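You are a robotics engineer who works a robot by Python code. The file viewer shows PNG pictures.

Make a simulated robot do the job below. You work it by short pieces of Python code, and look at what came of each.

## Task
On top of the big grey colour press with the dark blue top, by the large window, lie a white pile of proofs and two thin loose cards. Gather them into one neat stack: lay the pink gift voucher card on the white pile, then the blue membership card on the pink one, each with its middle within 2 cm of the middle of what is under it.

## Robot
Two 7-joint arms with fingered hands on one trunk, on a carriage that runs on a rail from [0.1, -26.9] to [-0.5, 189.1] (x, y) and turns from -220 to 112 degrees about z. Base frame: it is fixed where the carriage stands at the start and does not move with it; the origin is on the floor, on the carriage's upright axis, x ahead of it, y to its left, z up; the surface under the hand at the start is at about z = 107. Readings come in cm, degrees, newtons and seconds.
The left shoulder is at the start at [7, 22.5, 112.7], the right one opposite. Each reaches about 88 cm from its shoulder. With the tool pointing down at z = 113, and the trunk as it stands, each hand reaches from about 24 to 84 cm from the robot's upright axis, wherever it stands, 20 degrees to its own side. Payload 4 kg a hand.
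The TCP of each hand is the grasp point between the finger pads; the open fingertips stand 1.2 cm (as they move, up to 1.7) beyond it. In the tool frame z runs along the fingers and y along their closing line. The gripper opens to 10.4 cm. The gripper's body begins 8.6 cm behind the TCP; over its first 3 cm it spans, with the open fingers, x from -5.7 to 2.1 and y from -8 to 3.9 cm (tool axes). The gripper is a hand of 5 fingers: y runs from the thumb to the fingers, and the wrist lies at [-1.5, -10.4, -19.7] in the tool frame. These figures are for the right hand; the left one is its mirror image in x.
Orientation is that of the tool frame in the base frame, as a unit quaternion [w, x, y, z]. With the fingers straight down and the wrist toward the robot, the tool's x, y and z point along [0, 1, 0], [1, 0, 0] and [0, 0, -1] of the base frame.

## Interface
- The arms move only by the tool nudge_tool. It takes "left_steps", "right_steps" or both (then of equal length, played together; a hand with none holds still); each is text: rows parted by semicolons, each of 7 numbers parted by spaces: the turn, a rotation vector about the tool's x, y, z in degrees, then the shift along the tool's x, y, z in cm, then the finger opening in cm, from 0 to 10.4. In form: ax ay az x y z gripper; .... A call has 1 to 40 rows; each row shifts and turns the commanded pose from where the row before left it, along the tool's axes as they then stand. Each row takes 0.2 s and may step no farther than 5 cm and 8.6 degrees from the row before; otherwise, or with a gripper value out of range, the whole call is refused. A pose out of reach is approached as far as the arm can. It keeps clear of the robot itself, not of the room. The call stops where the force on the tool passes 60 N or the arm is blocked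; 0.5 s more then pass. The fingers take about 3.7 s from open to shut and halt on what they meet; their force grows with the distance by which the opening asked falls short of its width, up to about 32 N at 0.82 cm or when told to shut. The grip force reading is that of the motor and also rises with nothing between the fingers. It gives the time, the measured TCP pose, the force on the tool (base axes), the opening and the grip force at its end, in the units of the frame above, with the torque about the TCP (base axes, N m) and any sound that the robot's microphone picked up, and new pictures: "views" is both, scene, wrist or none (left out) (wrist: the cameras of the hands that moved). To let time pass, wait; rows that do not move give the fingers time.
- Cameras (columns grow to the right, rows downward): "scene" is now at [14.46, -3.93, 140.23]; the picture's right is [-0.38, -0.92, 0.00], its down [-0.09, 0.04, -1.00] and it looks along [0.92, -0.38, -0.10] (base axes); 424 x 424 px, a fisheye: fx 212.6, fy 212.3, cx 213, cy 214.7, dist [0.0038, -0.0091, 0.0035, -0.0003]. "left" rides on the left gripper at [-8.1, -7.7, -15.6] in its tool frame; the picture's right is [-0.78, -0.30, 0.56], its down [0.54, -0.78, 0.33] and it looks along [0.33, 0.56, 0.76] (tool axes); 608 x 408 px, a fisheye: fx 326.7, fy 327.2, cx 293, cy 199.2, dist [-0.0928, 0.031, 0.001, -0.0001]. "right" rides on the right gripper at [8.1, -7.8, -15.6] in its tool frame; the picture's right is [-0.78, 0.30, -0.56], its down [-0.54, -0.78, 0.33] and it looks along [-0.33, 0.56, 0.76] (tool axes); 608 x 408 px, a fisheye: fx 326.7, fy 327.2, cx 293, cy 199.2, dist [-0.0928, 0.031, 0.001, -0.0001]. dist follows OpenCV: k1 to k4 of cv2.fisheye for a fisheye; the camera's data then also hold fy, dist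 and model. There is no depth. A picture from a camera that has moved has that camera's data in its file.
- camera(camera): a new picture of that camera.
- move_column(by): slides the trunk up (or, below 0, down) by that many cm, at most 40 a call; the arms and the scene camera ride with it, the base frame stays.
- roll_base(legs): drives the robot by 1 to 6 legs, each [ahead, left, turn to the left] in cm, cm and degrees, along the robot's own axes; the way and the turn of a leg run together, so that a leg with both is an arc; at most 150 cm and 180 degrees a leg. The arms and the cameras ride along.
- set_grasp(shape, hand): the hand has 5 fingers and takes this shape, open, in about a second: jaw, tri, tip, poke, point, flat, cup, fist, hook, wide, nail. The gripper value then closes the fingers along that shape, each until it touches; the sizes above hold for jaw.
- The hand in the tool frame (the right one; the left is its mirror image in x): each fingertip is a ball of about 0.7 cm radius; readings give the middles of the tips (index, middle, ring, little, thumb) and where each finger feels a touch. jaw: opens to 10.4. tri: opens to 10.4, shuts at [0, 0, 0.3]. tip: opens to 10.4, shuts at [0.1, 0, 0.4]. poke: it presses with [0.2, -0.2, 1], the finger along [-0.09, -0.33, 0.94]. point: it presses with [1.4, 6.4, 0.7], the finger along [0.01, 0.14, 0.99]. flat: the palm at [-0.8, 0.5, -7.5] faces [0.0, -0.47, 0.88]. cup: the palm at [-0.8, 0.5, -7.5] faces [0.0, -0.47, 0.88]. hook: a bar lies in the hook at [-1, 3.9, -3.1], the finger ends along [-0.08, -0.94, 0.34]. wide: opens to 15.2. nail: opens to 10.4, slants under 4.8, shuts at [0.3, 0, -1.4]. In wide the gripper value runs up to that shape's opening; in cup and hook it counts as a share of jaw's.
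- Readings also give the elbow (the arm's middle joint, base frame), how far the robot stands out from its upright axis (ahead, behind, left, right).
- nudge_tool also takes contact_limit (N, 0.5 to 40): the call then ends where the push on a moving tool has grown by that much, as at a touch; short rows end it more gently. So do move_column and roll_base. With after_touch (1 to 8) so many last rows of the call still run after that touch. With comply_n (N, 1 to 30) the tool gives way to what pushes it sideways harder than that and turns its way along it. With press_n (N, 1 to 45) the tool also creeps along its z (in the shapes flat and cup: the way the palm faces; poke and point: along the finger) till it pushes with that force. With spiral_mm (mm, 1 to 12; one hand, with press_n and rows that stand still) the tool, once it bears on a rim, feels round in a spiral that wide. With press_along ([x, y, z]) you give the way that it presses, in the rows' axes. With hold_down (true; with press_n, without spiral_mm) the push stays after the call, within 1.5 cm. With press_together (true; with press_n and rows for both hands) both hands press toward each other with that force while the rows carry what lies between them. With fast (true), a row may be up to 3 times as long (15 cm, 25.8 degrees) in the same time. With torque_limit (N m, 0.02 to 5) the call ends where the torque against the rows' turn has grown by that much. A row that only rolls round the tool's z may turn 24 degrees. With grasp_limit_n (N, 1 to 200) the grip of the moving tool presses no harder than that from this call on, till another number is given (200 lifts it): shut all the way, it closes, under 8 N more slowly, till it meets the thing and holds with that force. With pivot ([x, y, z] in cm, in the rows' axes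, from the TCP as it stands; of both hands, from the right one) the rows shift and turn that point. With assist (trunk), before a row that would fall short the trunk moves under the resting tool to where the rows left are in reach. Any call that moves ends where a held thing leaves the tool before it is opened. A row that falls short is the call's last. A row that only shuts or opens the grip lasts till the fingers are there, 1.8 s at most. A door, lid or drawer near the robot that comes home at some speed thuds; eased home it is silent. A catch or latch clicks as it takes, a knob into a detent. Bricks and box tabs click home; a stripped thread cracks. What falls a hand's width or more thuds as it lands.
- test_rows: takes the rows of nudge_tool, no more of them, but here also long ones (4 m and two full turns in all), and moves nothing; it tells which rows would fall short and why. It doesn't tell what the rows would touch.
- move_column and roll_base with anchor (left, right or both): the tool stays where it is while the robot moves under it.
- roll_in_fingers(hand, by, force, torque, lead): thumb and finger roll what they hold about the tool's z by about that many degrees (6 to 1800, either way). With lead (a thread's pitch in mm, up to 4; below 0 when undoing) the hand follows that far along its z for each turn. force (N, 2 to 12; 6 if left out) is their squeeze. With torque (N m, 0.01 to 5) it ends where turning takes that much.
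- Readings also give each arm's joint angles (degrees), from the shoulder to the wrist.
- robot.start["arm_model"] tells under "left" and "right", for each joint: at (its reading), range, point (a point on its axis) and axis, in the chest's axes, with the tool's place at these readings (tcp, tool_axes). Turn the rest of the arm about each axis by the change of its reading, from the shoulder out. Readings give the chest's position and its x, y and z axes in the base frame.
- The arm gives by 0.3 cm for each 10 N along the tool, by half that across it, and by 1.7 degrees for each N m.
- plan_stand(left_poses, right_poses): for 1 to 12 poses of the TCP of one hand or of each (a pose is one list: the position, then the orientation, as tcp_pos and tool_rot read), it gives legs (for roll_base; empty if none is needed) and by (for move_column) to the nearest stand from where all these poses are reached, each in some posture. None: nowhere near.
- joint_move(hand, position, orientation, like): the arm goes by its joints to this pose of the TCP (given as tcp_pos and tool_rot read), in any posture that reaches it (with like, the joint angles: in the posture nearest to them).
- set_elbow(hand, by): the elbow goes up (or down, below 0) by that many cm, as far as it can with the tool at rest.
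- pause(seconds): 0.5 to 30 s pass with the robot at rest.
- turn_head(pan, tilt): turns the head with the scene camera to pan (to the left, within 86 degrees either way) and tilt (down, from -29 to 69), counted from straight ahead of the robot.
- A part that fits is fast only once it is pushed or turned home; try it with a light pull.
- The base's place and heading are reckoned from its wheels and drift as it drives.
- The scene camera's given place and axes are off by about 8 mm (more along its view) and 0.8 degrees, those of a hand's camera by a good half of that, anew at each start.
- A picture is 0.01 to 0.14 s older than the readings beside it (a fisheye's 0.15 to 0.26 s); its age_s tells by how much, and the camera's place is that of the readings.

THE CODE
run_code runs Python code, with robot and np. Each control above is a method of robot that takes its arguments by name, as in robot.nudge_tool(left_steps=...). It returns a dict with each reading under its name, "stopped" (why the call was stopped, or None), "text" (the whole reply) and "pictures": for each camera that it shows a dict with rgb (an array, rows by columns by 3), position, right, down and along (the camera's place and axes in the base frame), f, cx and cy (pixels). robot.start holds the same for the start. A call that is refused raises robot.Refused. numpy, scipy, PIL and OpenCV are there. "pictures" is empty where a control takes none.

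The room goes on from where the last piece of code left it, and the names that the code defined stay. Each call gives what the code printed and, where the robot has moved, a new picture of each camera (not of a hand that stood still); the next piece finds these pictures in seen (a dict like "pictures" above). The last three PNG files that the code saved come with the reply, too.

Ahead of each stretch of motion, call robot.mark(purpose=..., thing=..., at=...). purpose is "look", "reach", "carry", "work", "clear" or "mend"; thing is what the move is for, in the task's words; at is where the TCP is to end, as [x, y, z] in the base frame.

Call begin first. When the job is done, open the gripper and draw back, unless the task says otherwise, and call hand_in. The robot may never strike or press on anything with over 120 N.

Request:
begin()

```text
The code runs in /workdir/runs/start0.
clock: 0.0
left_tcp_pos: [59.44, 4.37, 140.4]
left_tool_rot: [-0.001, 0.706, 0.708, 0.0]
left_force: [0.1, -0.1, 0.0]
left_moment: [0.01, 0.0, 0.02]
left_finger_gap: 10.32
left_finger_force: 0.0
left_shape: jaw
left_fingertips: [[-0.54, 5.84, 0.32], [1.12, 5.93, 0.4], [2.81, 5.99, 0.04], [4.32, 5.69, -1.92], [-0.02, -5.91, 0.2]]
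left_joint angles: [130.5, -6.6, -46.9, 23.1, 50.8, -108.8, 24.5]
left_elbow: [31.82, 17.3, 135.78]
right_tcp_pos: [38.14, -44.99, 141.75]
right_tool_rot: [0.001, 0.707, 0.707, 0.0]
right_force: [-0.1, 0.2, -0.5]
right_moment: [-0.04, 0.01, 0.0]
right_finger_gap: 10.37
right_finger_force: 0.1
right_shape: jaw
right_fingertips: [[0.62, 5.82, 0.38], [-1.15, 6.0, 0.44], [-2.79, 5.92, -0.01], [-4.3, 5.68, -1.9], [0.03, -5.92, 0.12]]
right_joint angles: [3.7, 133.5, 36.7, 63.5, 124.0, -100.7, 2.6]
right_elbow: [6.89, -46.39, 136.95]
trunk travel left (down, up): [-62.2, 31.8]
robot x, y, heading: [0.04, 0.18, 0.0]
stands out: [67.1, 22.8, 211.2, 54.0]
chest position: [-0.0, 0.02, 112.78]
chest axes: [[1.0, 0.0, 0.0], [0.0, 1.0, 0.0], [0.0, 0.0, 1.0]]
head pan, tilt: [-22.6, 5.5]
at 0 s; pictures: scene, right, left
```

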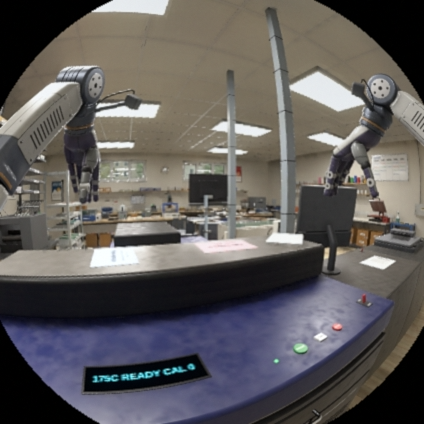

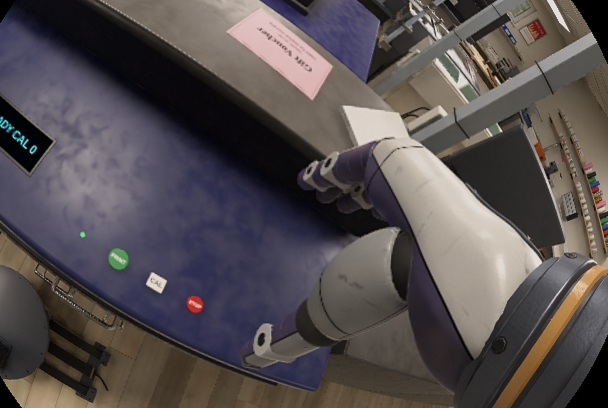

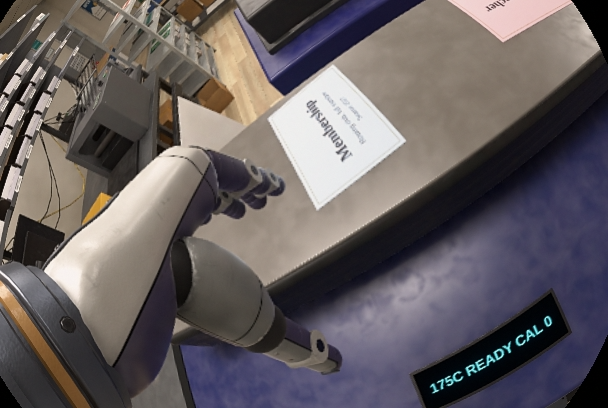

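```python
import cv2, json
from PIL import Image
s=robot.start
print(s.keys())
for k,p in s['pictures'].items():
    print(k,{a:(b if a!='rgb' else b.shape) for a,b in p.items()})
    Image.fromarray(p['rgb']).resize((p['rgb'].shape[1]*3,p['rgb'].shape[0]*3),Image.BICUBIC).save(f'{k}0.png')
print(s['arm_model'])
```

```text
dict_keys(['stopped', 'text', 'clock', 'left_tcp_pos', 'left_tool_rot', 'left_force', 'left_moment', 'left_finger_gap', 'left_finger_force', 'left_shape', 'left_fingertips', 'left_joint angles', 'left_elbow', 'right_tcp_pos', 'right_tool_rot', 'right_force', 'right_moment', 'right_finger_gap', 'right_finger_force', 'right_shape', 'right_fingertips', 'right_joint angles', 'right_elbow', 'trunk travel left (down, up)', 'robot x, y, heading', 'stands out', 'chest position', 'chest axes', 'head pan, tilt', 'pictures', 'arm_model'])
scene {'position': array([ 14.46,  -3.93, 140.23]), 'right': array([-0.3838, -0.9234,  0.    ]), 'down': array([-0.0884,  0.0367, -0.9954]), 'along': array([ 0.9192, -0.3821, -0.0957]), 'f': 212.6, 'cx': 213.0, 'cy': 214.7, 'fy': 212.3, 'dist': array([ 0.0038, -0.0091,  0.0035, -0.0003]), 'model': 'fisheye', 'age_s': 0.192, 'rgb': (424, 424, 3)}
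right {'position': array([ 30.44, -37.02, 157.34]), 'right': array([ 0.2969, -0.7755,  0.5572]), 'down': array([-0.7759, -0.536 , -0.3327]), 'along': array([ 0.5567, -0.3335, -0.7609]), 'f': 326.7, 'cx': 293.0, 'cy': 199.2, 'fy': 327.2, 'dist': array([-0.0928,  0.031 ,  0.001 , -0.0001]), 'model': 'fisheye', 'age_s': 0.248, 'rgb': (408, 608, 3)}
left {'position': array([ 51.78,  -3.74, 155.9 ]), 'right': array([-0.2942, -0.7767, -0.5571]), 'down': array([-0.7779,  0.5332, -0.3325]), 'along': array([ 0.5553,  0.3355, -0.761 ]), 'f': 326.7, 'cx': 293.0, 'cy': 199.2, 'fy': 327.2, 'dist': array([-0.0928,  0.031 ,  0.001 , -0.0001]), 'model': 'fisheye', 'age_s': 0.173, 'rgb': (408, 608, 3)}
{'left': {'at': [130.52, -6.63, -46.86, 23.13, 50.76, -108.84, 24.46], 'range': [[-66.0, 170.0], [-23.0, 147.0], [-147.0, 147.0], [2.0, 144.0], [-164.0, 164.0], [-115.0, 115.0], [-172.0, 172.0]], 'point': [[7.0, 15.5, 0.0], [7.0, 22.5, 0.0], [14.7, 21.32, 6.58], [31.65, 17.13, 22.87], [38.25, 14.37, 30.47], [49.01, 5.86, 47.36], [52.32, 5.86, 42.97]], 'axis': [[0.0, -1.0, 0.0], [-0.6498, 0.0, 0.7601], [-0.7551, 0.1154, -0.6454], [0.4141, -0.6792, -0.606], [-0.4947, 0.3908, -0.7762], [-0.3297, -0.9108, -0.2485], [-0.6013, -0.0004, 0.7991]], 'slides': [False, False, False, False, False, False, False], 'tcp': [59.44, 4.36, 27.63], 'tool_axes': [[-0.0013, 1.0, -0.0005], [1.0, 0.0013, -0.0007], [-0.0007, -0.0005, -1.0]]}, 'right': {'at': [3.68, 133.52, 36.69, 63.55, 124.05, -100.72, 2.62], 'range': [[-66.0, 170.0], [-23.0, 147.0], [-147.0, 147.0], [2.0, 144.0], [-164.0, 164.0], [-115.0, 115.0], [-172.0, 172.0]], 'point': [[7.0, -15.5, 0.0], [7.0, -22.5, 0.0], [6.55, -29.9, 7.01], [7.04, -46.33, 24.33], [13.15, -47.53, 32.7], [27.77, -46.55, 48.79], [31.08, -46.55, 44.4]], 'axis': [[0.0, -1.0, 0.0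], [-0.9979, 0.0, -0.0643], [-0.0443, -0.7252, 0.6872], [-0.6336, 0.5522, 0.5419], [0.6718, 0.0453, 0.7393], [0.0368, -0.9989, 0.0278], [0.6019, 0.0, -0.7986]], 'slides': [False, False, False, False, False, False, False], 'tcp': [38.21, -45.05, 29.06], 'tool_axes': [[-0.0003, 1.0, -0.0002], [1.0, 0.0003, 0.0001], [0.0001, -0.0002, -1.0]]}}
at 0 s; pictures: scene0.png, right0.png, left0.png
```

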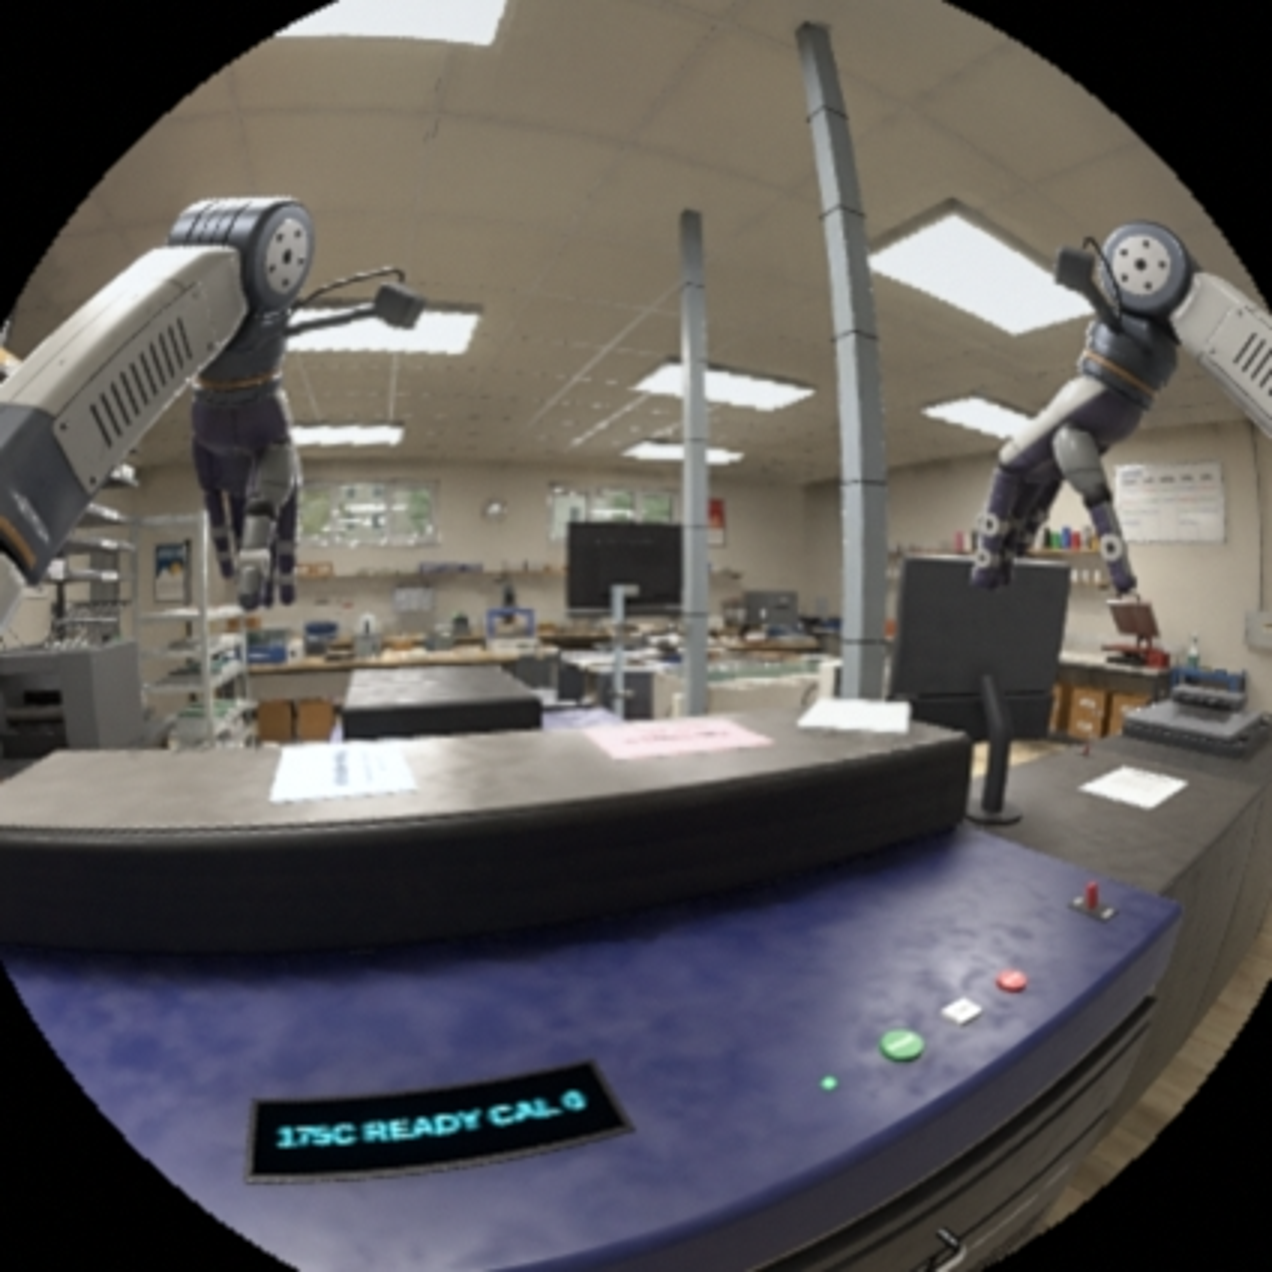

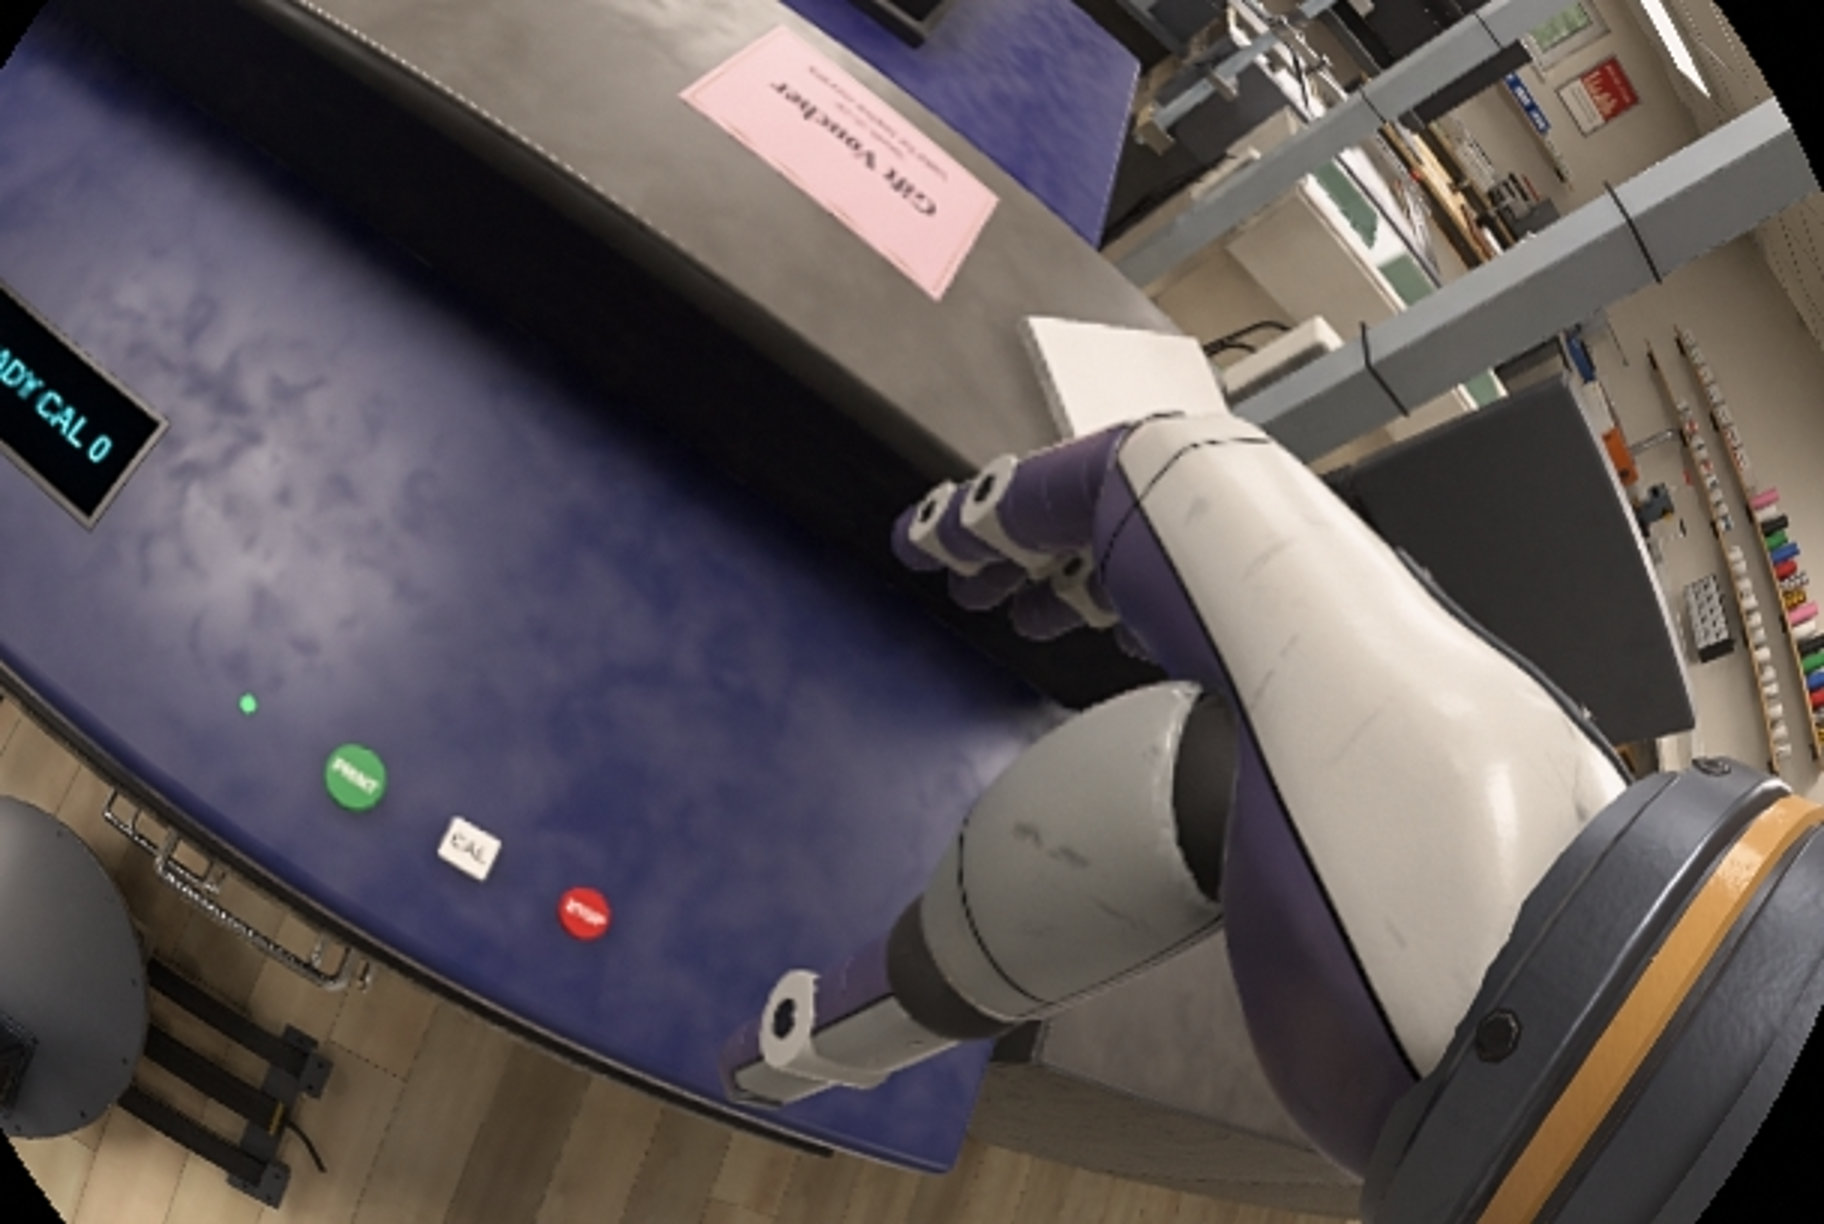

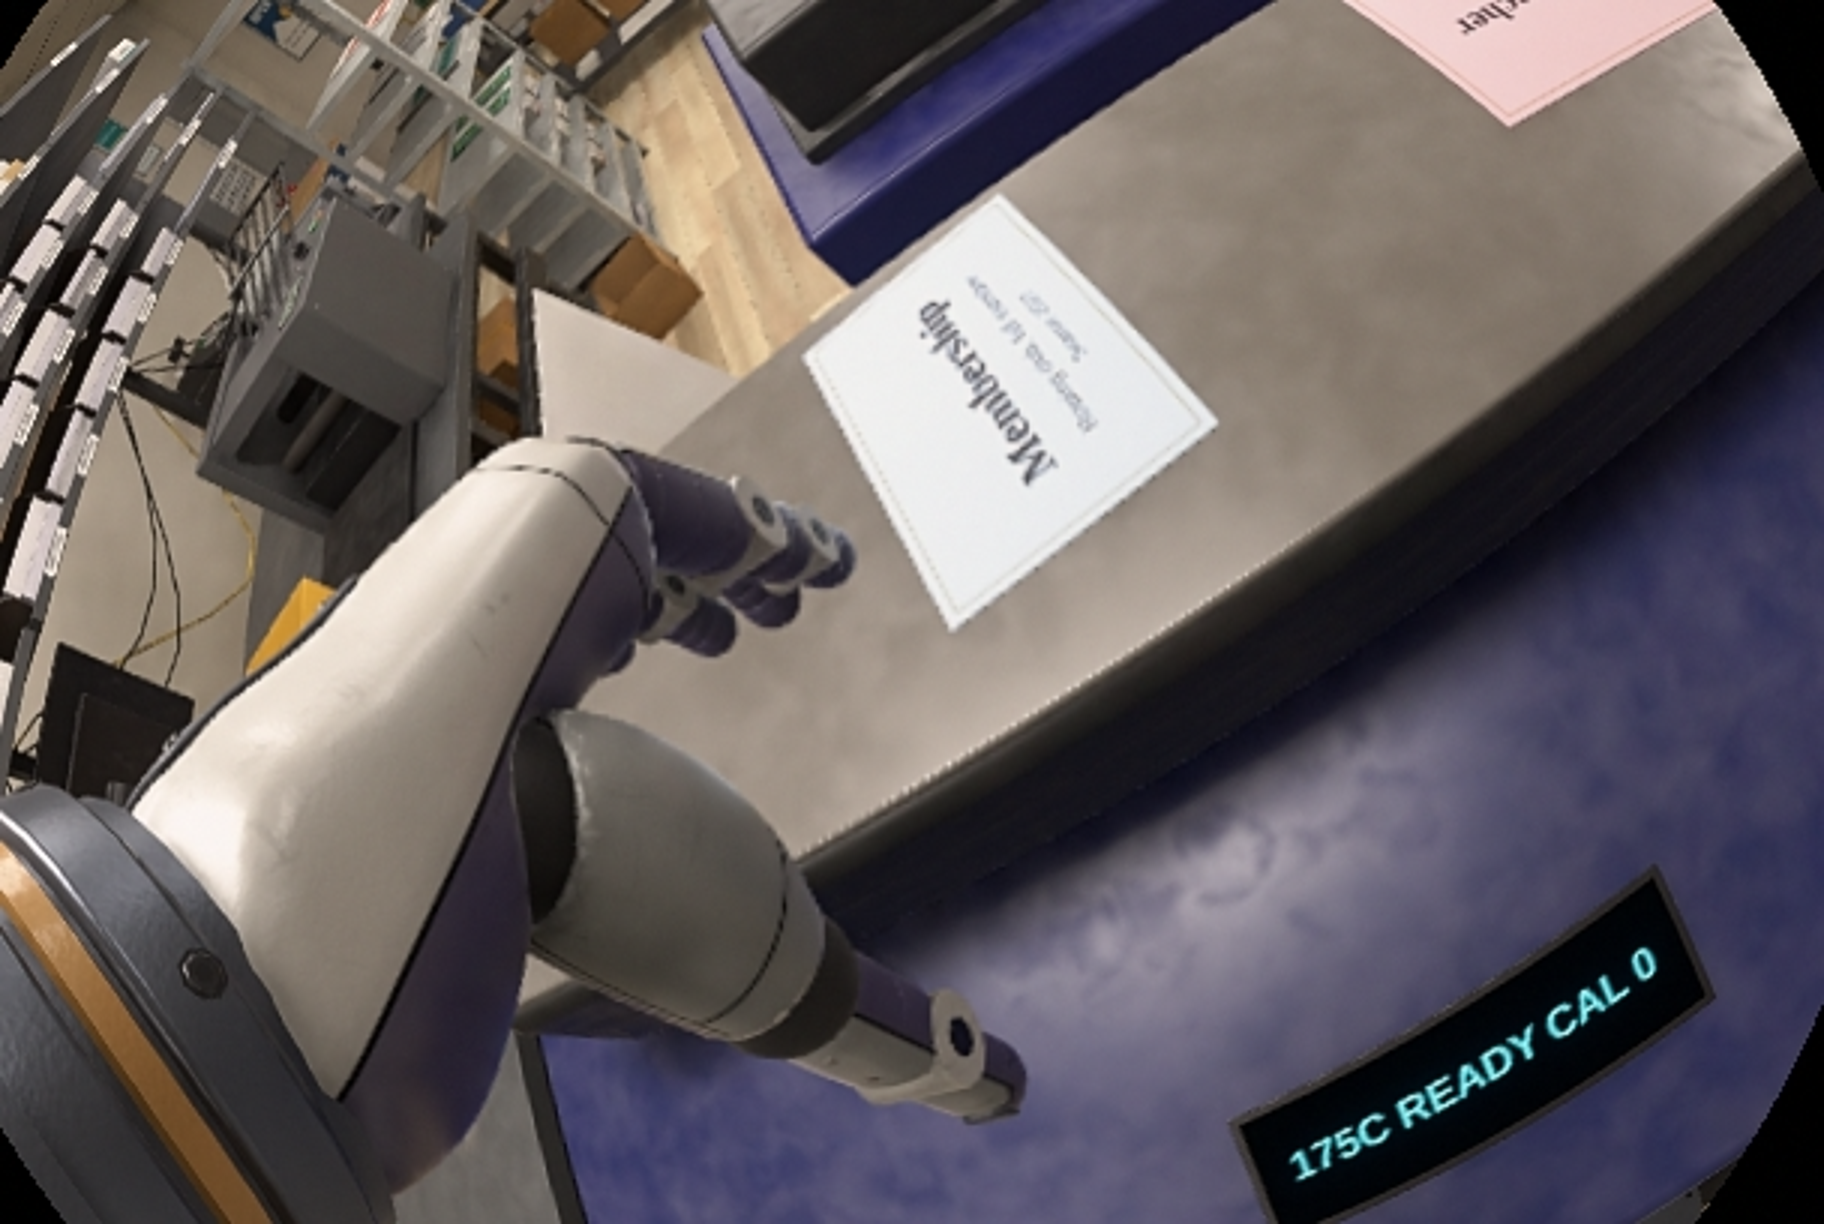

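```python
from scipy.spatial.transform import Rotation as Rot
np.set_printoptions(precision=2,suppress=True,linewidth=150)
def KD(p): return np.array([[p['f'],0,p['cx']],[0,p['fy'],p['cy']],[0,0,1.]]),np.array(p['dist'],float)
def axes(p): return np.array([p['right'],p['down'],p['along']],float).T
def ray(p,uv):
    x=(uv[0]-p['cx'])/p['f'];y=(uv[1]-p['cy'])/p['fy'];td=np.hypot(x,y);k=p['dist'];t=td
    for _ in range(20):
        t-= (t*(1+k[0]*t**2+k[1]*t**4+k[2]*t**6+k[3]*t**8)-td)/(1+3*k[0]*t**2+5*k[1]*t**4+7*k[2]*t**6+9*k[3]*t**8)
    d=np.array([np.sin(t)*x/td,np.sin(t)*y/td,np.cos(t)])
    return axes(p)@d
def proj(p,X):
    X=np.asarray(X,float);c=(X-p['position'])@axes(p)
    r=np.hypot(c[...,0],c[...,1])+1e-12;t=np.arctan2(r,c[...,2]);k=p['dist']
    td=t*(1+k[0]*t**2+k[1]*t**4+k[2]*t**6+k[3]*t**8)
    return np.stack([p['cx']+p['f']*td*c[...,0]/r,p['cy']+p['fy']*td*c[...,1]/r],-1)
def onz(p,uv,z):
    d=ray(p,uv);return p['position']+d*(z-p['position'][2])/d[2]
def tri(obs):
    A=np.zeros((3,3));b=np.zeros(3)
    for p,uv in obs:
        d=ray(p,uv);M=np.eye(3)-np.outer(d,d);A+=M;b+=M@p['position']
    X=np.linalg.solve(A,b)
    return X,[np.round(proj(p,X)-uv,1) for p,uv in obs]
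def u3(x,y,s=3): return np.array([(x+.5)/s-.5,(y+.5)/s-.5])
P0=s['pictures'];S,Rr,L=P0['scene'],P0['right'],P0['left']
print('pink near-left',tri([(S,u3(617,758)),(Rr,u3(680,96)),(L,u3(1510,127))]), tri([(Rr,u3(680,96)),(L,u3(1510,127))]))
print('pink near-right',tri([(S,u3(775,742)),(Rr,u3(939,301))]))
print('pink far-right',tri([(S,u3(722,718)),(Rr,u3(1000,200))]))
print('pink far-left',tri([(S,u3(580,729)),(Rr,u3(781,24))]))
print('blue nl',tri([(S,u3(271,801)),(L,u3(953,632))]))
print('blue nr',tri([(S,u3(417,790)),(L,u3(1220,422))]))
print('blue fr',tri([(S,u3(397,741)),(L,u3(1000,193))]))
print('blue fl',tri([(S,u3(285,745)),(L,u3(803,357))]))
print('disp fr',tri([(S,u3(594,1060)),(L,u3(1657,865)),(Rr,u3(169,423))]))
print('disp nr',tri([(S,u3(634,1131)),(L,u3(1716,996)),(Rr,u3(90,530))]))
print('print',tri([(S,u3(902,1044)),(Rr,u3(355,776))]))
print('stop',tri([(S,u3(1011,980)),(Rr,u3(584,912))]))
print('pile',tri([(S,u3(798,720)),(Rr,u3(1028,318))]),tri([(S,u3(822,699)),(Rr,u3(1195,338))]))
```

```text
pink near-left (array([ 79.6 , -28.3 , 120.82]), [array([ 0.3, -0.2]), array([-1.2,  0.9]), array([-1. , -1.4])]) (array([ 79.48, -28.33, 120.94]), [array([-1.1,  0.8]), array([-0.5, -1.6])])
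pink near-right (array([ 79.65, -49.71, 120.25]), [array([0.2, 0.2]), array([ 0.2, -0.6])])
pink far-right (array([ 95.04, -50.74, 120.3 ]), [array([0.2, 0.3]), array([ 0.2, -0.7])])
pink far-left (array([ 95.93, -28.94, 120.48]), [array([0.1, 0.2]), array([ 0.2, -0.2])])
blue nl (array([ 73.58,   8.83, 120.88]), [array([-0.5, -0.1]), array([ 0.9, -0.6])])
blue nr (array([ 75.02,  -5.81, 120.66]), [array([ 0.4, -0. ]), array([-0.7,  0.4])])
blue fr (array([ 96.46,  -4.16, 120.53]), [array([-0.1,  0. ]), array([ 0.1, -0.2])])
blue fl (array([ 94.25,  10.48, 121.31]), [array([-0.4, -0.1]), array([ 0.9, -0.6])])
disp fr (array([ 48.95, -14.76, 107.07]), [array([ 0.2, -0.8]), array([-1.1, -0.1]), array([-0.5,  1.3])])
disp nr (array([ 41.18, -14.8 , 107.03]), [array([ 0.8, -0.7]), array([-1.4,  0.2]), array([-0.4,  0.9])])
print (array([ 39.41, -35.43, 107.  ]), [array([0.2, 0.1]), array([ 0.1, -0.3])])
stop (array([ 39.54, -49.57, 106.86]), [array([0.5, 0.2]), array([ 0. , -0.9])])
pile (array([ 82.16, -55.2 , 122.07]), [array([0.3, 0.3]), array([ 0.2, -0.9])]) (array([ 97.58, -71.38, 121.33]), [array([-0.3, -0.1]), array([0.1, 0.7])])
at 0 s; pictures: none, as the robot has not moved
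```

```python
def ortho(p,z,x0=50,x1=110,y0=-95,y1=35,sc=10,grid=10):
    xs=x1-(np.arange(int((x1-x0)*sc))+.5)/sc; ys=y1-(np.arange(int((y1-y0)*sc))+.5)/sc
    X=np.stack(np.broadcast_arrays(xs[:,None],ys[None,:],z),-1)
    uv=proj(p,X).astype(np.float32)
    im=cv2.remap(np.ascontiguousarray(p['rgb']),uv[...,0],uv[...,1],cv2.INTER_CUBIC)
    if grid:
        ov=im.copy()
        for x in range(int(np.ceil(x0/grid))*grid,int(x1)+1,grid):
            r=int((x1-x)*sc);cv2.line(ov,(0,r),(im.shape[1],r),(0,255,0),1);cv2.putText(im,str(x),(2,r-2),0,.45,(255,255,0),1);cv2.putText(ov,str(x),(2,r-2),0,.45,(255,255,0),1)
        for y in range(int(np.ceil(y0/grid))*grid,int(y1)+1,grid):
            c=int((y1-y)*sc);cv2.line(ov,(c,0),(c,im.shape[0]),(0,255,0),1);cv2.putText(im,str(y),(c+2,12),0,.45,(255,255,0),1);cv2.putText(ov,str(y),(c+2,12),0,.45,(255,255,0),1)
        im=cv2.addWeighted(im,.7,ov,.3,0)
    return im
for k in P0: Image.fromarray(ortho(P0[k],120.7)).save(f'o_{k}.png')
```

```text
at 0 s; pictures: o_scene.png, o_right.png, o_left.png
```

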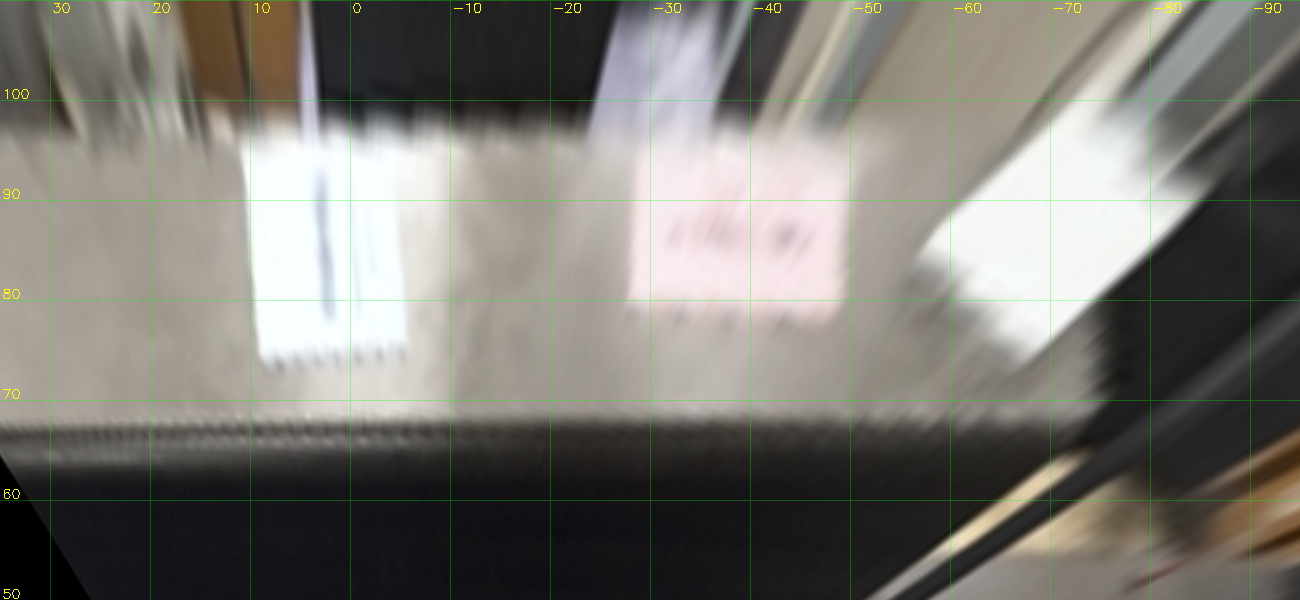

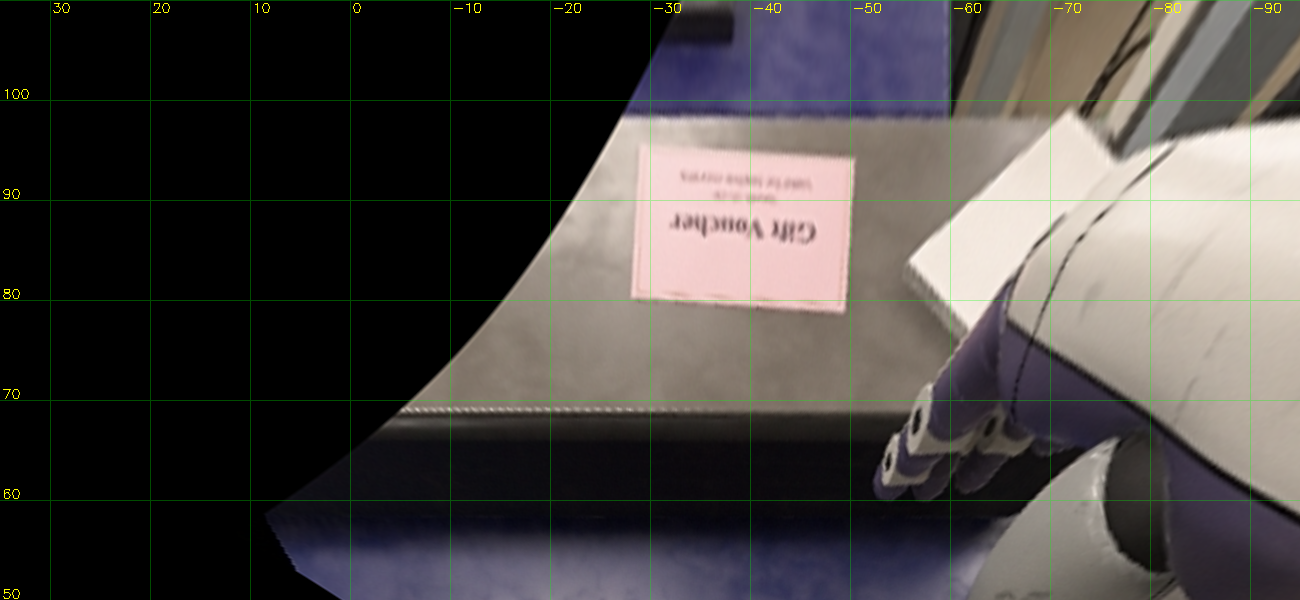

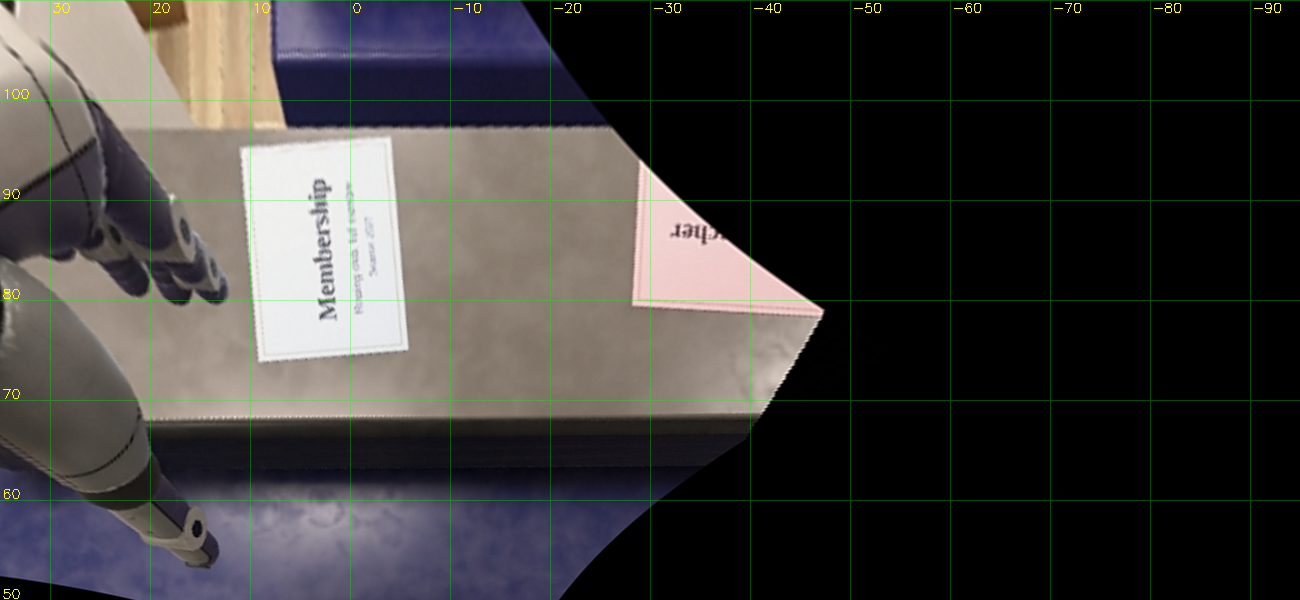

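```python
print('mon TL',tri([(S,u3(903,558)),(Rr,u3(1568,372))]))
print('mon TR',tri([(S,u3(1069,563)),(Rr,u3(1695,728))]))
print('stand',onz(S,u3(995,818),103),onz(S,u3(995,818),107))
print('blue corner',tri([(S,u3(1180,905)),(Rr,u3(950,1170))]))
print('block right bottom',onz(S,u3(966,822),107),onz(Rr,u3(1075,708),107))
print('block right top',onz(S,u3(968,735),121))
for uv in [(100,950),(400,950),(700,905),(900,848)]: print('foot',onz(S,u3(*uv),107))
print('post band',tri([(S,u3(862,645)),(Rr,u3(1375,375))]),tri([(S,u3(863,484)),(Rr,u3(1638,230))]))
print('toggle',onz(S,u3(1093,908),107))
def avg(cam,n=6):
    ps=[robot.camera(camera=cam)['pictures'][cam] for _ in range(n)]
    p=dict(ps[-1]);p['rgb']=np.mean([q['rgb'] for q in ps],0).round().astype(np.uint8);return p
def crop(p,x0,y0,x1,y1,sc,name):
    Image.fromarray(p['rgb'][y0:y1,x0:x1]).resize(((x1-x0)*sc,(y1-y0)*sc),Image.BICUBIC).save(name)
crop(S,250,215,350,285,12,'a.png');crop(Rr,310,80,440,170,10,'b.png')
```

```text
mon TL (array([ 111.36, -104.53,  146.51]), [array([-0.2,  0. ]), array([0.2, 0.4])])
mon TR (array([  86.77, -136.38,  146.85]), [array([1.3, 0.2]), array([-0.4, -2.8])])
stand [ 73.59 -92.01 103.  ] [ 67.24 -82.55 107.  ]
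blue corner (array([ 33.5 , -78.42, 106.2 ]), [array([ 1., -0.]), array([-0.2, -1.8])])
block right bottom [ 69.   -77.53 107.  ] [ 69.27 -77.59 107.  ]
block right top [ 67.06 -72.98 121.  ]
foot [ 69.23  29.75 107.  ]
foot [ 68.16  -2.08 107.  ]
foot [ 67.56 -32.83 107.  ]
foot [ 68.03 -62.5  107.  ]
post band (array([108.62, -90.76, 128.46]), [array([0.3, 0.4]), array([ 0.3, -0.9])]) (array([113.99, -95.34, 161.73]), [array([-0.2, -0. ]), array([0.2, 0.5])])
toggle [ 41.43 -67.96 107.  ]
at 0 s; pictures: a.png, b.png
```

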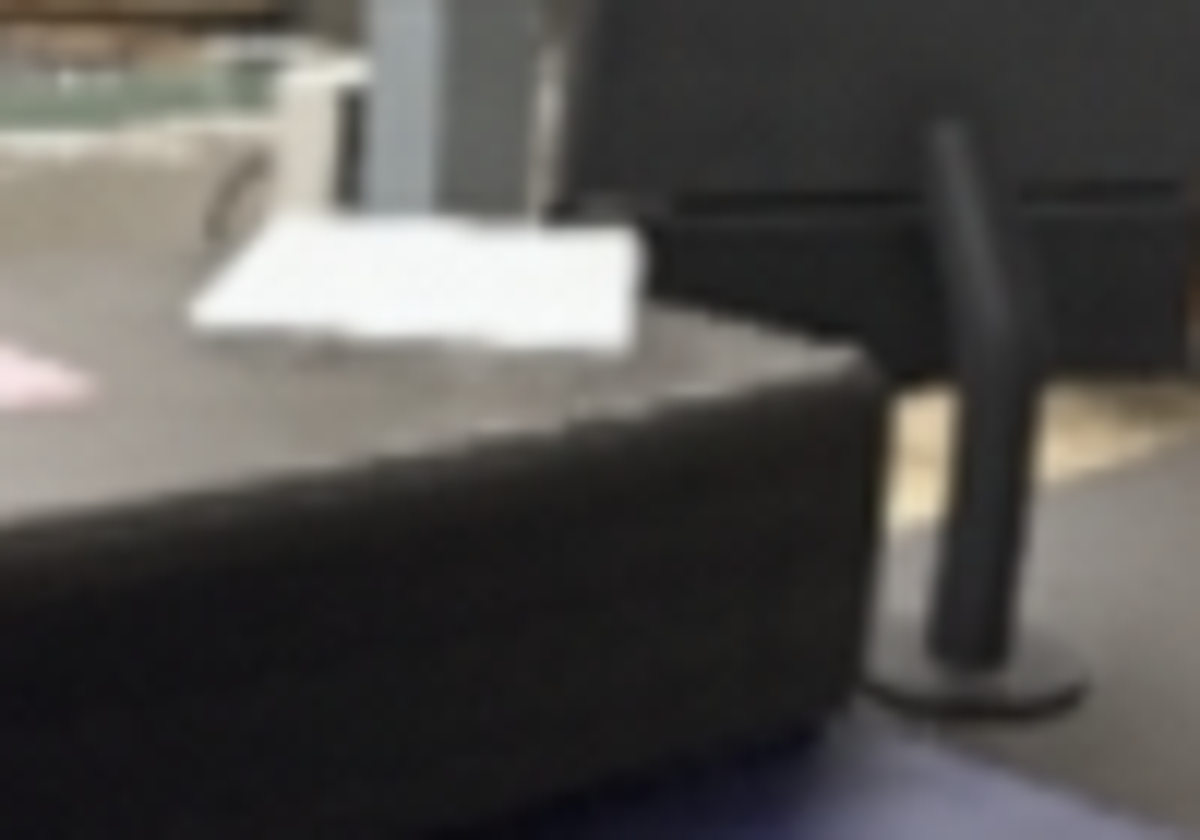

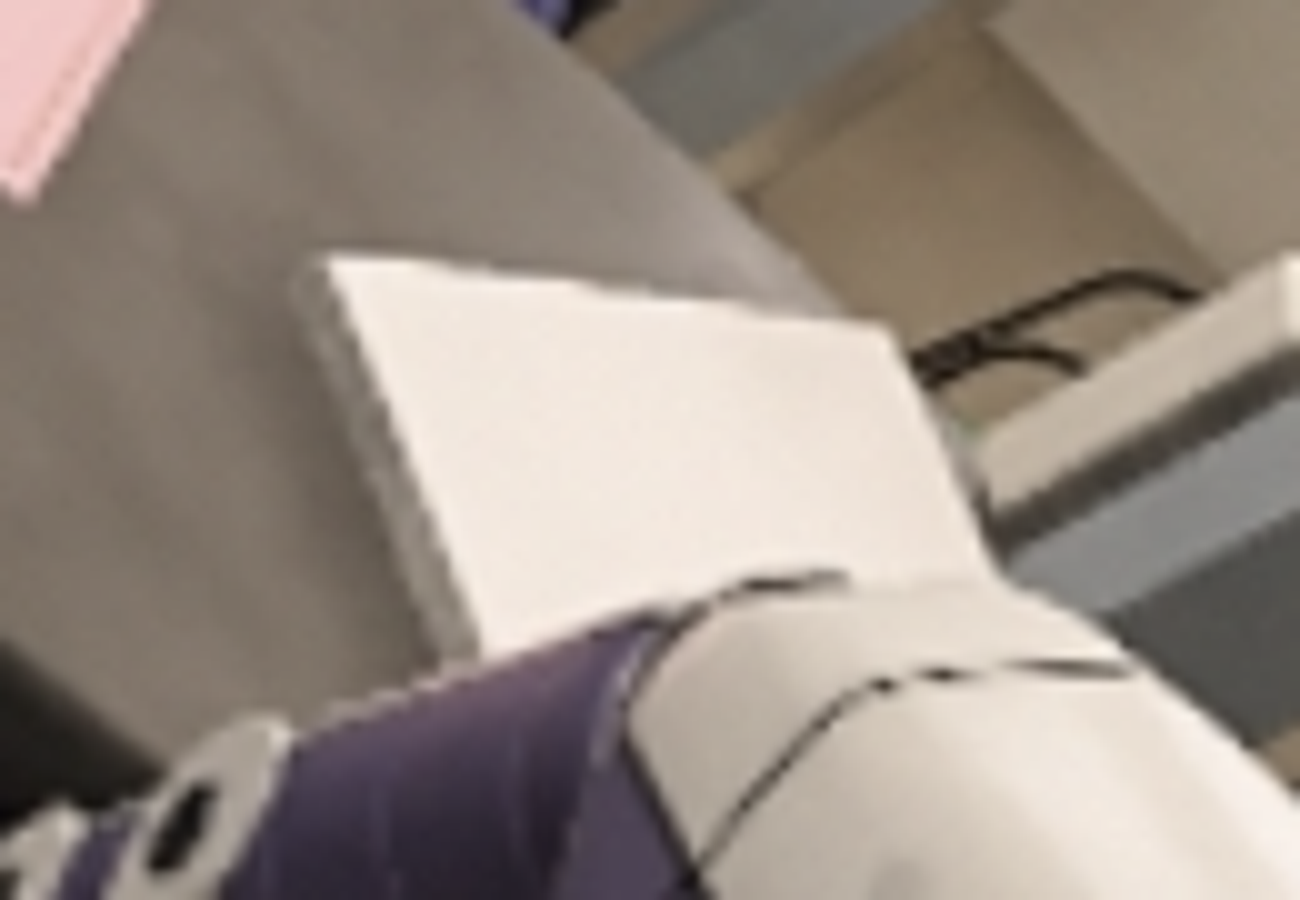

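```python
from scipy.optimize import least_squares
AM=s['arm_model']
def fk(hand,q):
    m=AM[hand];T=np.eye(4);pts=[]
    for i in range(7):
        a=np.array(m['axis'][i]);a=a/np.linalg.norm(a);p=np.array(m['point'][i])
        pts.append(T[:3,:3]@p+T[:3,3])
        R=Rot.from_rotvec(a*np.radians(q[i]-m['at'][i])).as_matrix()
        M=np.eye(4);M[:3,:3]=R;M[:3,3]=p-R@p;T=T@M
    return T[:3,:3]@np.array(m['tcp'])+T[:3,3],T[:3,:3]@np.array(m['tool_axes']).T,np.array(pts)
def RR(head,pitch,roll=0):
    # tool z points along heading, pitched down; fingers (tool y) on top/ahead
    h,p=np.radians([head,pitch])
    z=np.array([np.cos(h)*np.cos(p),np.sin(h)*np.cos(p),-np.sin(p)])
    x=np.array([-np.sin(h),np.cos(h),0]);y=np.cross(z,x)
    return Rot.from_rotvec(np.radians(roll)*np.array([np.cos(h),np.sin(h),0])).as_matrix()@np.array([x,y,z]).T
def quat(R): q=Rot.from_matrix(R).as_quat();return [q[3],q[0],q[1],q[2]]
def qR(q): return Rot.from_quat([q[1],q[2],q[3],q[0]]).as_matrix()
def Rz(a): return Rot.from_euler('z',a,degrees=True).as_matrix()
def ik(hand,P,R,stand,q0,w=0.002):
    y0,hd,z=stand;C=Rz(hd);Pc=C.T@(np.array(P)-[0,y0,z]);Rc=C.T@R
    rg=np.array(AM[hand]['range'])
    def f(q):
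        p,r,_=fk(hand,q);return np.r_[p-Pc,20*Rot.from_matrix(r@Rc.T).as_rotvec(),w*(q-q0)]
    o=least_squares(f,np.clip(q0,rg[:,0]+2.1,rg[:,1]-2.1),bounds=(rg[:,0]+2,rg[:,1]-2))
    p,r,pts=fk(hand,o.x);pts=pts@C.T+[0,y0,z]
    return o.x,np.linalg.norm(o.fun[:6]),pts
for h in AM:
    pts=np.array(AM[h]['point']);print(np.linalg.norm(pts[3]-pts[1]),np.linalg.norm(pts[5]-pts[3]))
poses={'pink press':([87,-39,122],RR(0,70)),'pink slid':([71,-39,122],RR(0,70)),'pink pinch':([65,-39,121],RR(-10,22)),
'pink lay':([80,-72,124],RR(35,30)),'pink lay2':([82,-69,126],RR(35,55)),'blue press':([83,2,122],RR(10,70)),'blue pinch':([65,2,121],RR(4,22)),'blue lay':([78,-61,124],RR(-46,30)),'blue lay2':([80,-63,126],RR(-46,55))}
for stand in [(-26.9,0,135),(-26.9,25,135),(-15,30,135)]:
    print(stand);q=np.array(AM['right']['at'])
    for k,(P,R) in poses.items():
        q,e,pts=ik('right',P,R,stand,q)
        print('  ',k,q.round(0),round(e,2),'elbow',pts[3].round(0),'wrist',pts[5].round(0))
```

```text
34.051377358338975 32.064662792550926
34.05612132935869 32.06357590787403
(-26.9, 0, 135)
   pink press [-64. 145.  52.  82.  45. -23.  87.] 13.0 elbow [ 33. -68. 146.] wrist [ 59. -51. 137.]
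   pink slid [-64. 145.  58.  98.  46. -46.  89.] 2.79 elbow [ 33. -68. 147.] wrist [ 53. -44. 137.]
   pink pinch [-64. 145.  40. 121. -12. -81. 131.] 7.16 elbow [ 33. -68. 146.] wrist [ 42. -45. 126.]
   pink lay [-64. 125.  36.  78. -64. -29. 170.] 11.02 elbow [ 26. -77. 143.] wrist [ 55. -73. 129.]
   pink lay2 [-64. 145.  13.  45.  56.  43.  78.] 3.8 elbow [ 33. -69. 146.] wrist [ 62. -79. 137.]
   blue press [-64. 145.  64. 103.  28. -22. 104.] 36.68 elbow [ 33. -67. 147.] wrist [ 50. -41. 139.]
   blue pinch [-64. 145.  61. 120. -12. -39. 123.] 31.56 elbow [ 33. -67. 147.] wrist [ 42. -39. 135.]
   blue lay [-64. 145.  40.  91.  16. -77. 124.] 6.44 elbow [ 33. -68. 146.] wrist [ 56. -52. 130.]
   blue lay2 [-64. 145.  49.  78.  40. -64. 106.] 4.14 elbow [ 33. -68. 146.] wrist [ 61. -54. 137.]
(-26.9, 25, 135)
   pink press [-60. 130.  42.  75.  58. -38.  74.] 0.0 elbow [ 45. -58. 145.] wrist [ 70. -41. 137.]
   pink slid [-47. 111.  43. 115.  42. -62.  86.] 0.0 elbow [ 39. -68. 143.] wrist [ 54. -41. 137.]
   pink pinch [ -64.  129.   23.  129.  -15. -113.  134.] 0.91 elbow [ 45. -59. 143.] wrist [ 43. -37. 120.]
   pink lay [ 126.  105. -129.   86.  -90.   -7.  170.] 10.1 elbow [ 25. -77. 130.] wrist [ 57. -73. 127.]
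   pink lay2 [ 106.   82. -109.   42.  -19.   52.  104.] 0.01 elbow [ 36. -72. 136.] wrist [ 67. -82. 136.]
   blue press [ 90. -10. -72.   9.  33. -48.  48.] 0.04 elbow [ 42. -23. 136.] wrist [ 67.  -2. 137.]
   blue pinch [ 73.   7. -95.  79. -30. -97.  98.] 0.0 elbow [ 46. -32. 125.] wrist [ 43.  -1. 119.]
   blue lay [ 74.  73. -88.  97. -12. -97. 102.] 0.0 elbow [ 40. -68. 132.] wrist [ 61. -46. 125.]
   blue lay2 [ 82.  74. -79.  90.  16. -88.  85.] 0.0 elbow [ 39. -69. 134.] wrist [ 65. -50. 136.]
(-15, 30, 135)
   pink press [-44. 110.  31.  77.  62. -34.  56.] 0.0 elbow [ 42. -54. 143.] wrist [ 70. -41. 137.]
   pink slid [-42.  77.  53. 116.  44. -64.  51.] 0.0 elbow [ 31. -62. 130.] wrist [ 54. -41. 137.]
   pink pinch [-35.  45.  23. 131. -51. -55.  89.] 0.0 elbow [ 20. -58. 115.] wrist [ 43. -37. 119.]
   pink lay [ 34.  77.  15.   7. -43.  76.  82.] 3.92 elbow [ 39. -57. 130.] wrist [ 59. -81. 126.]
   pink lay2 [ 80.  77. -18.   7. -81.  74.  96.] 3.05 elbow [ 41. -55. 135.] wrist [ 64. -78. 136.]
   blue press [  58.   10.    4.   65. -162.   65.  170.] 9.12 elbow [ 46. -21. 119.] wrist [ 72. -12. 135.]
   blue pinch [ 12. -21.  -7. 107. -86. -28.  54.] 0.01 elbow [ 18. -16. 104.] wrist [ 43.  -1. 119.]
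   blue lay [ 19.  27.  41.  95. -46. -42.  41.] 0.0 elbow [ 35. -40. 107.] wrist [ 61. -46. 125.]
   blue lay2 [ 37.  37.  38.  85. -25. -67.  19.] 0.0 elbow [ 43. -41. 115.] wrist [ 65. -50. 136.]
at 0 s; pictures: none, as the robot has not moved
```

```python
def show(r,h='right'):
    global last
    last=r
    print('stopped',r['stopped'],'t',r['clock'])
    for k in ['tcp_pos','tool_rot','force','moment','finger_gap','finger_force','fingertips','joint angles','elbow']: print(' ',k,r.get(h+'_'+k))
    print('  chest',r['chest position'],r['robot x, y, heading'])
    for k in r:
        if k not in s: print('  +',k,r[k])
robot.mark(purpose='reach',thing='pink gift voucher card',at=[55.5,-46.8,141.8])
r=robot.move_column(by=23,anchor='right');show(r)
if not r['stopped']:
    r=robot.roll_base(legs=[[-7.0,-26.4,30]]);show(r);print(r['text'])
```

```text
stopped None t 4.2
  tcp_pos [38.22, -45.06, 141.7]
  tool_rot [0.001, 0.707, 0.707, 0.0]
  force [0.9, 0.6, -0.6]
  moment [0.01, 0.0, -0.03]
  finger_gap 10.37
  finger_force 0.1
  fingertips [[0.62, 5.82, 0.38], [-1.15, 6.0, 0.44], [-2.79, 5.92, -0.01], [-4.3, 5.68, -1.9], [0.03, -5.92, 0.12]]
  joint angles [29.7, 93.0, 19.4, 110.5, 97.1, -100.2, 21.8]
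  elbow [7.41, -56.59, 138.89]
  chest [0.0, 0.02, 135.79] [0.04, 0.18, 0.0]
stopped None t 6.6
  tcp_pos [55.78, -46.79, 141.83]
  tool_rot [0.0, 0.5, 0.866, 0.0]
  force [0.4, 0.8, 0.3]
  moment [0.02, 0.0, 0.01]
  finger_gap 10.37
  finger_force 0.1
  fingertips [[0.62, 5.82, 0.38], [-1.15, 6.0, 0.44], [-2.79, 5.92, -0.01], [-4.3, 5.68, -1.9], [0.03, -5.92, 0.12]]
  joint angles [29.7, 93.1, 19.4, 110.5, 97.2, -100.1, 21.9]
  elbow [34.97, -71.84, 138.75]
  chest [0.13, -26.95, 135.7] [0.19, -26.79, 30.3]
clock: 6.6
left_tcp_pos: [49.19, 6.66, 163.43]
left_tool_rot: [0.0, 0.498, 0.867, 0.0]
left_force: [0.3, -0.2, -0.4]
left_moment: [-0.02, 0.0, 0.0]
left_finger_gap: 10.32
left_finger_force: 0.1
left_shape: jaw
left_fingertips: [[-0.54, 5.84, 0.32], [1.12, 5.93, 0.4], [2.81, 5.99, 0.04], [4.32, 5.69, -1.92], [-0.02, -5.91, 0.2]]
left_joint angles: [130.6, -6.8, -46.5, 22.7, 50.4, -108.8, 24.2]
left_elbow: [18.8, 3.64, 158.59]
right_tcp_pos: [55.78, -46.79, 141.83]
right_tool_rot: [0.0, 0.5, 0.866, 0.0]
right_force: [0.4, 0.8, 0.3]
right_moment: [0.02, 0.0, 0.01]
right_finger_gap: 10.37
right_finger_force: 0.1
right_shape: jaw
right_fingertips: [[0.62, 5.82, 0.38], [-1.15, 6.0, 0.44], [-2.79, 5.92, -0.01], [-4.3, 5.68, -1.9], [0.03, -5.92, 0.12]]
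right_joint angles: [29.7, 93.1, 19.4, 110.5, 97.2, -100.1, 21.9]
right_elbow: [34.97, -71.84, 138.75]
trunk travel left (down, up): [-85.2, 8.8]
robot x, y, heading: [0.19, -26.79, 30.3]
stands out: [129.9, 22.9, 212.4, 63.0]
chest position: [0.13, -26.95, 135.7]
chest axes: [[0.8649, 0.5019, 0.0006], [-0.5019, 0.8649, 0.0009], [-0.0001, -0.0011, 1.0]]
head pan, tilt: [-22.6, 5.5]
at 7 s; pictures: scene, right, left
```

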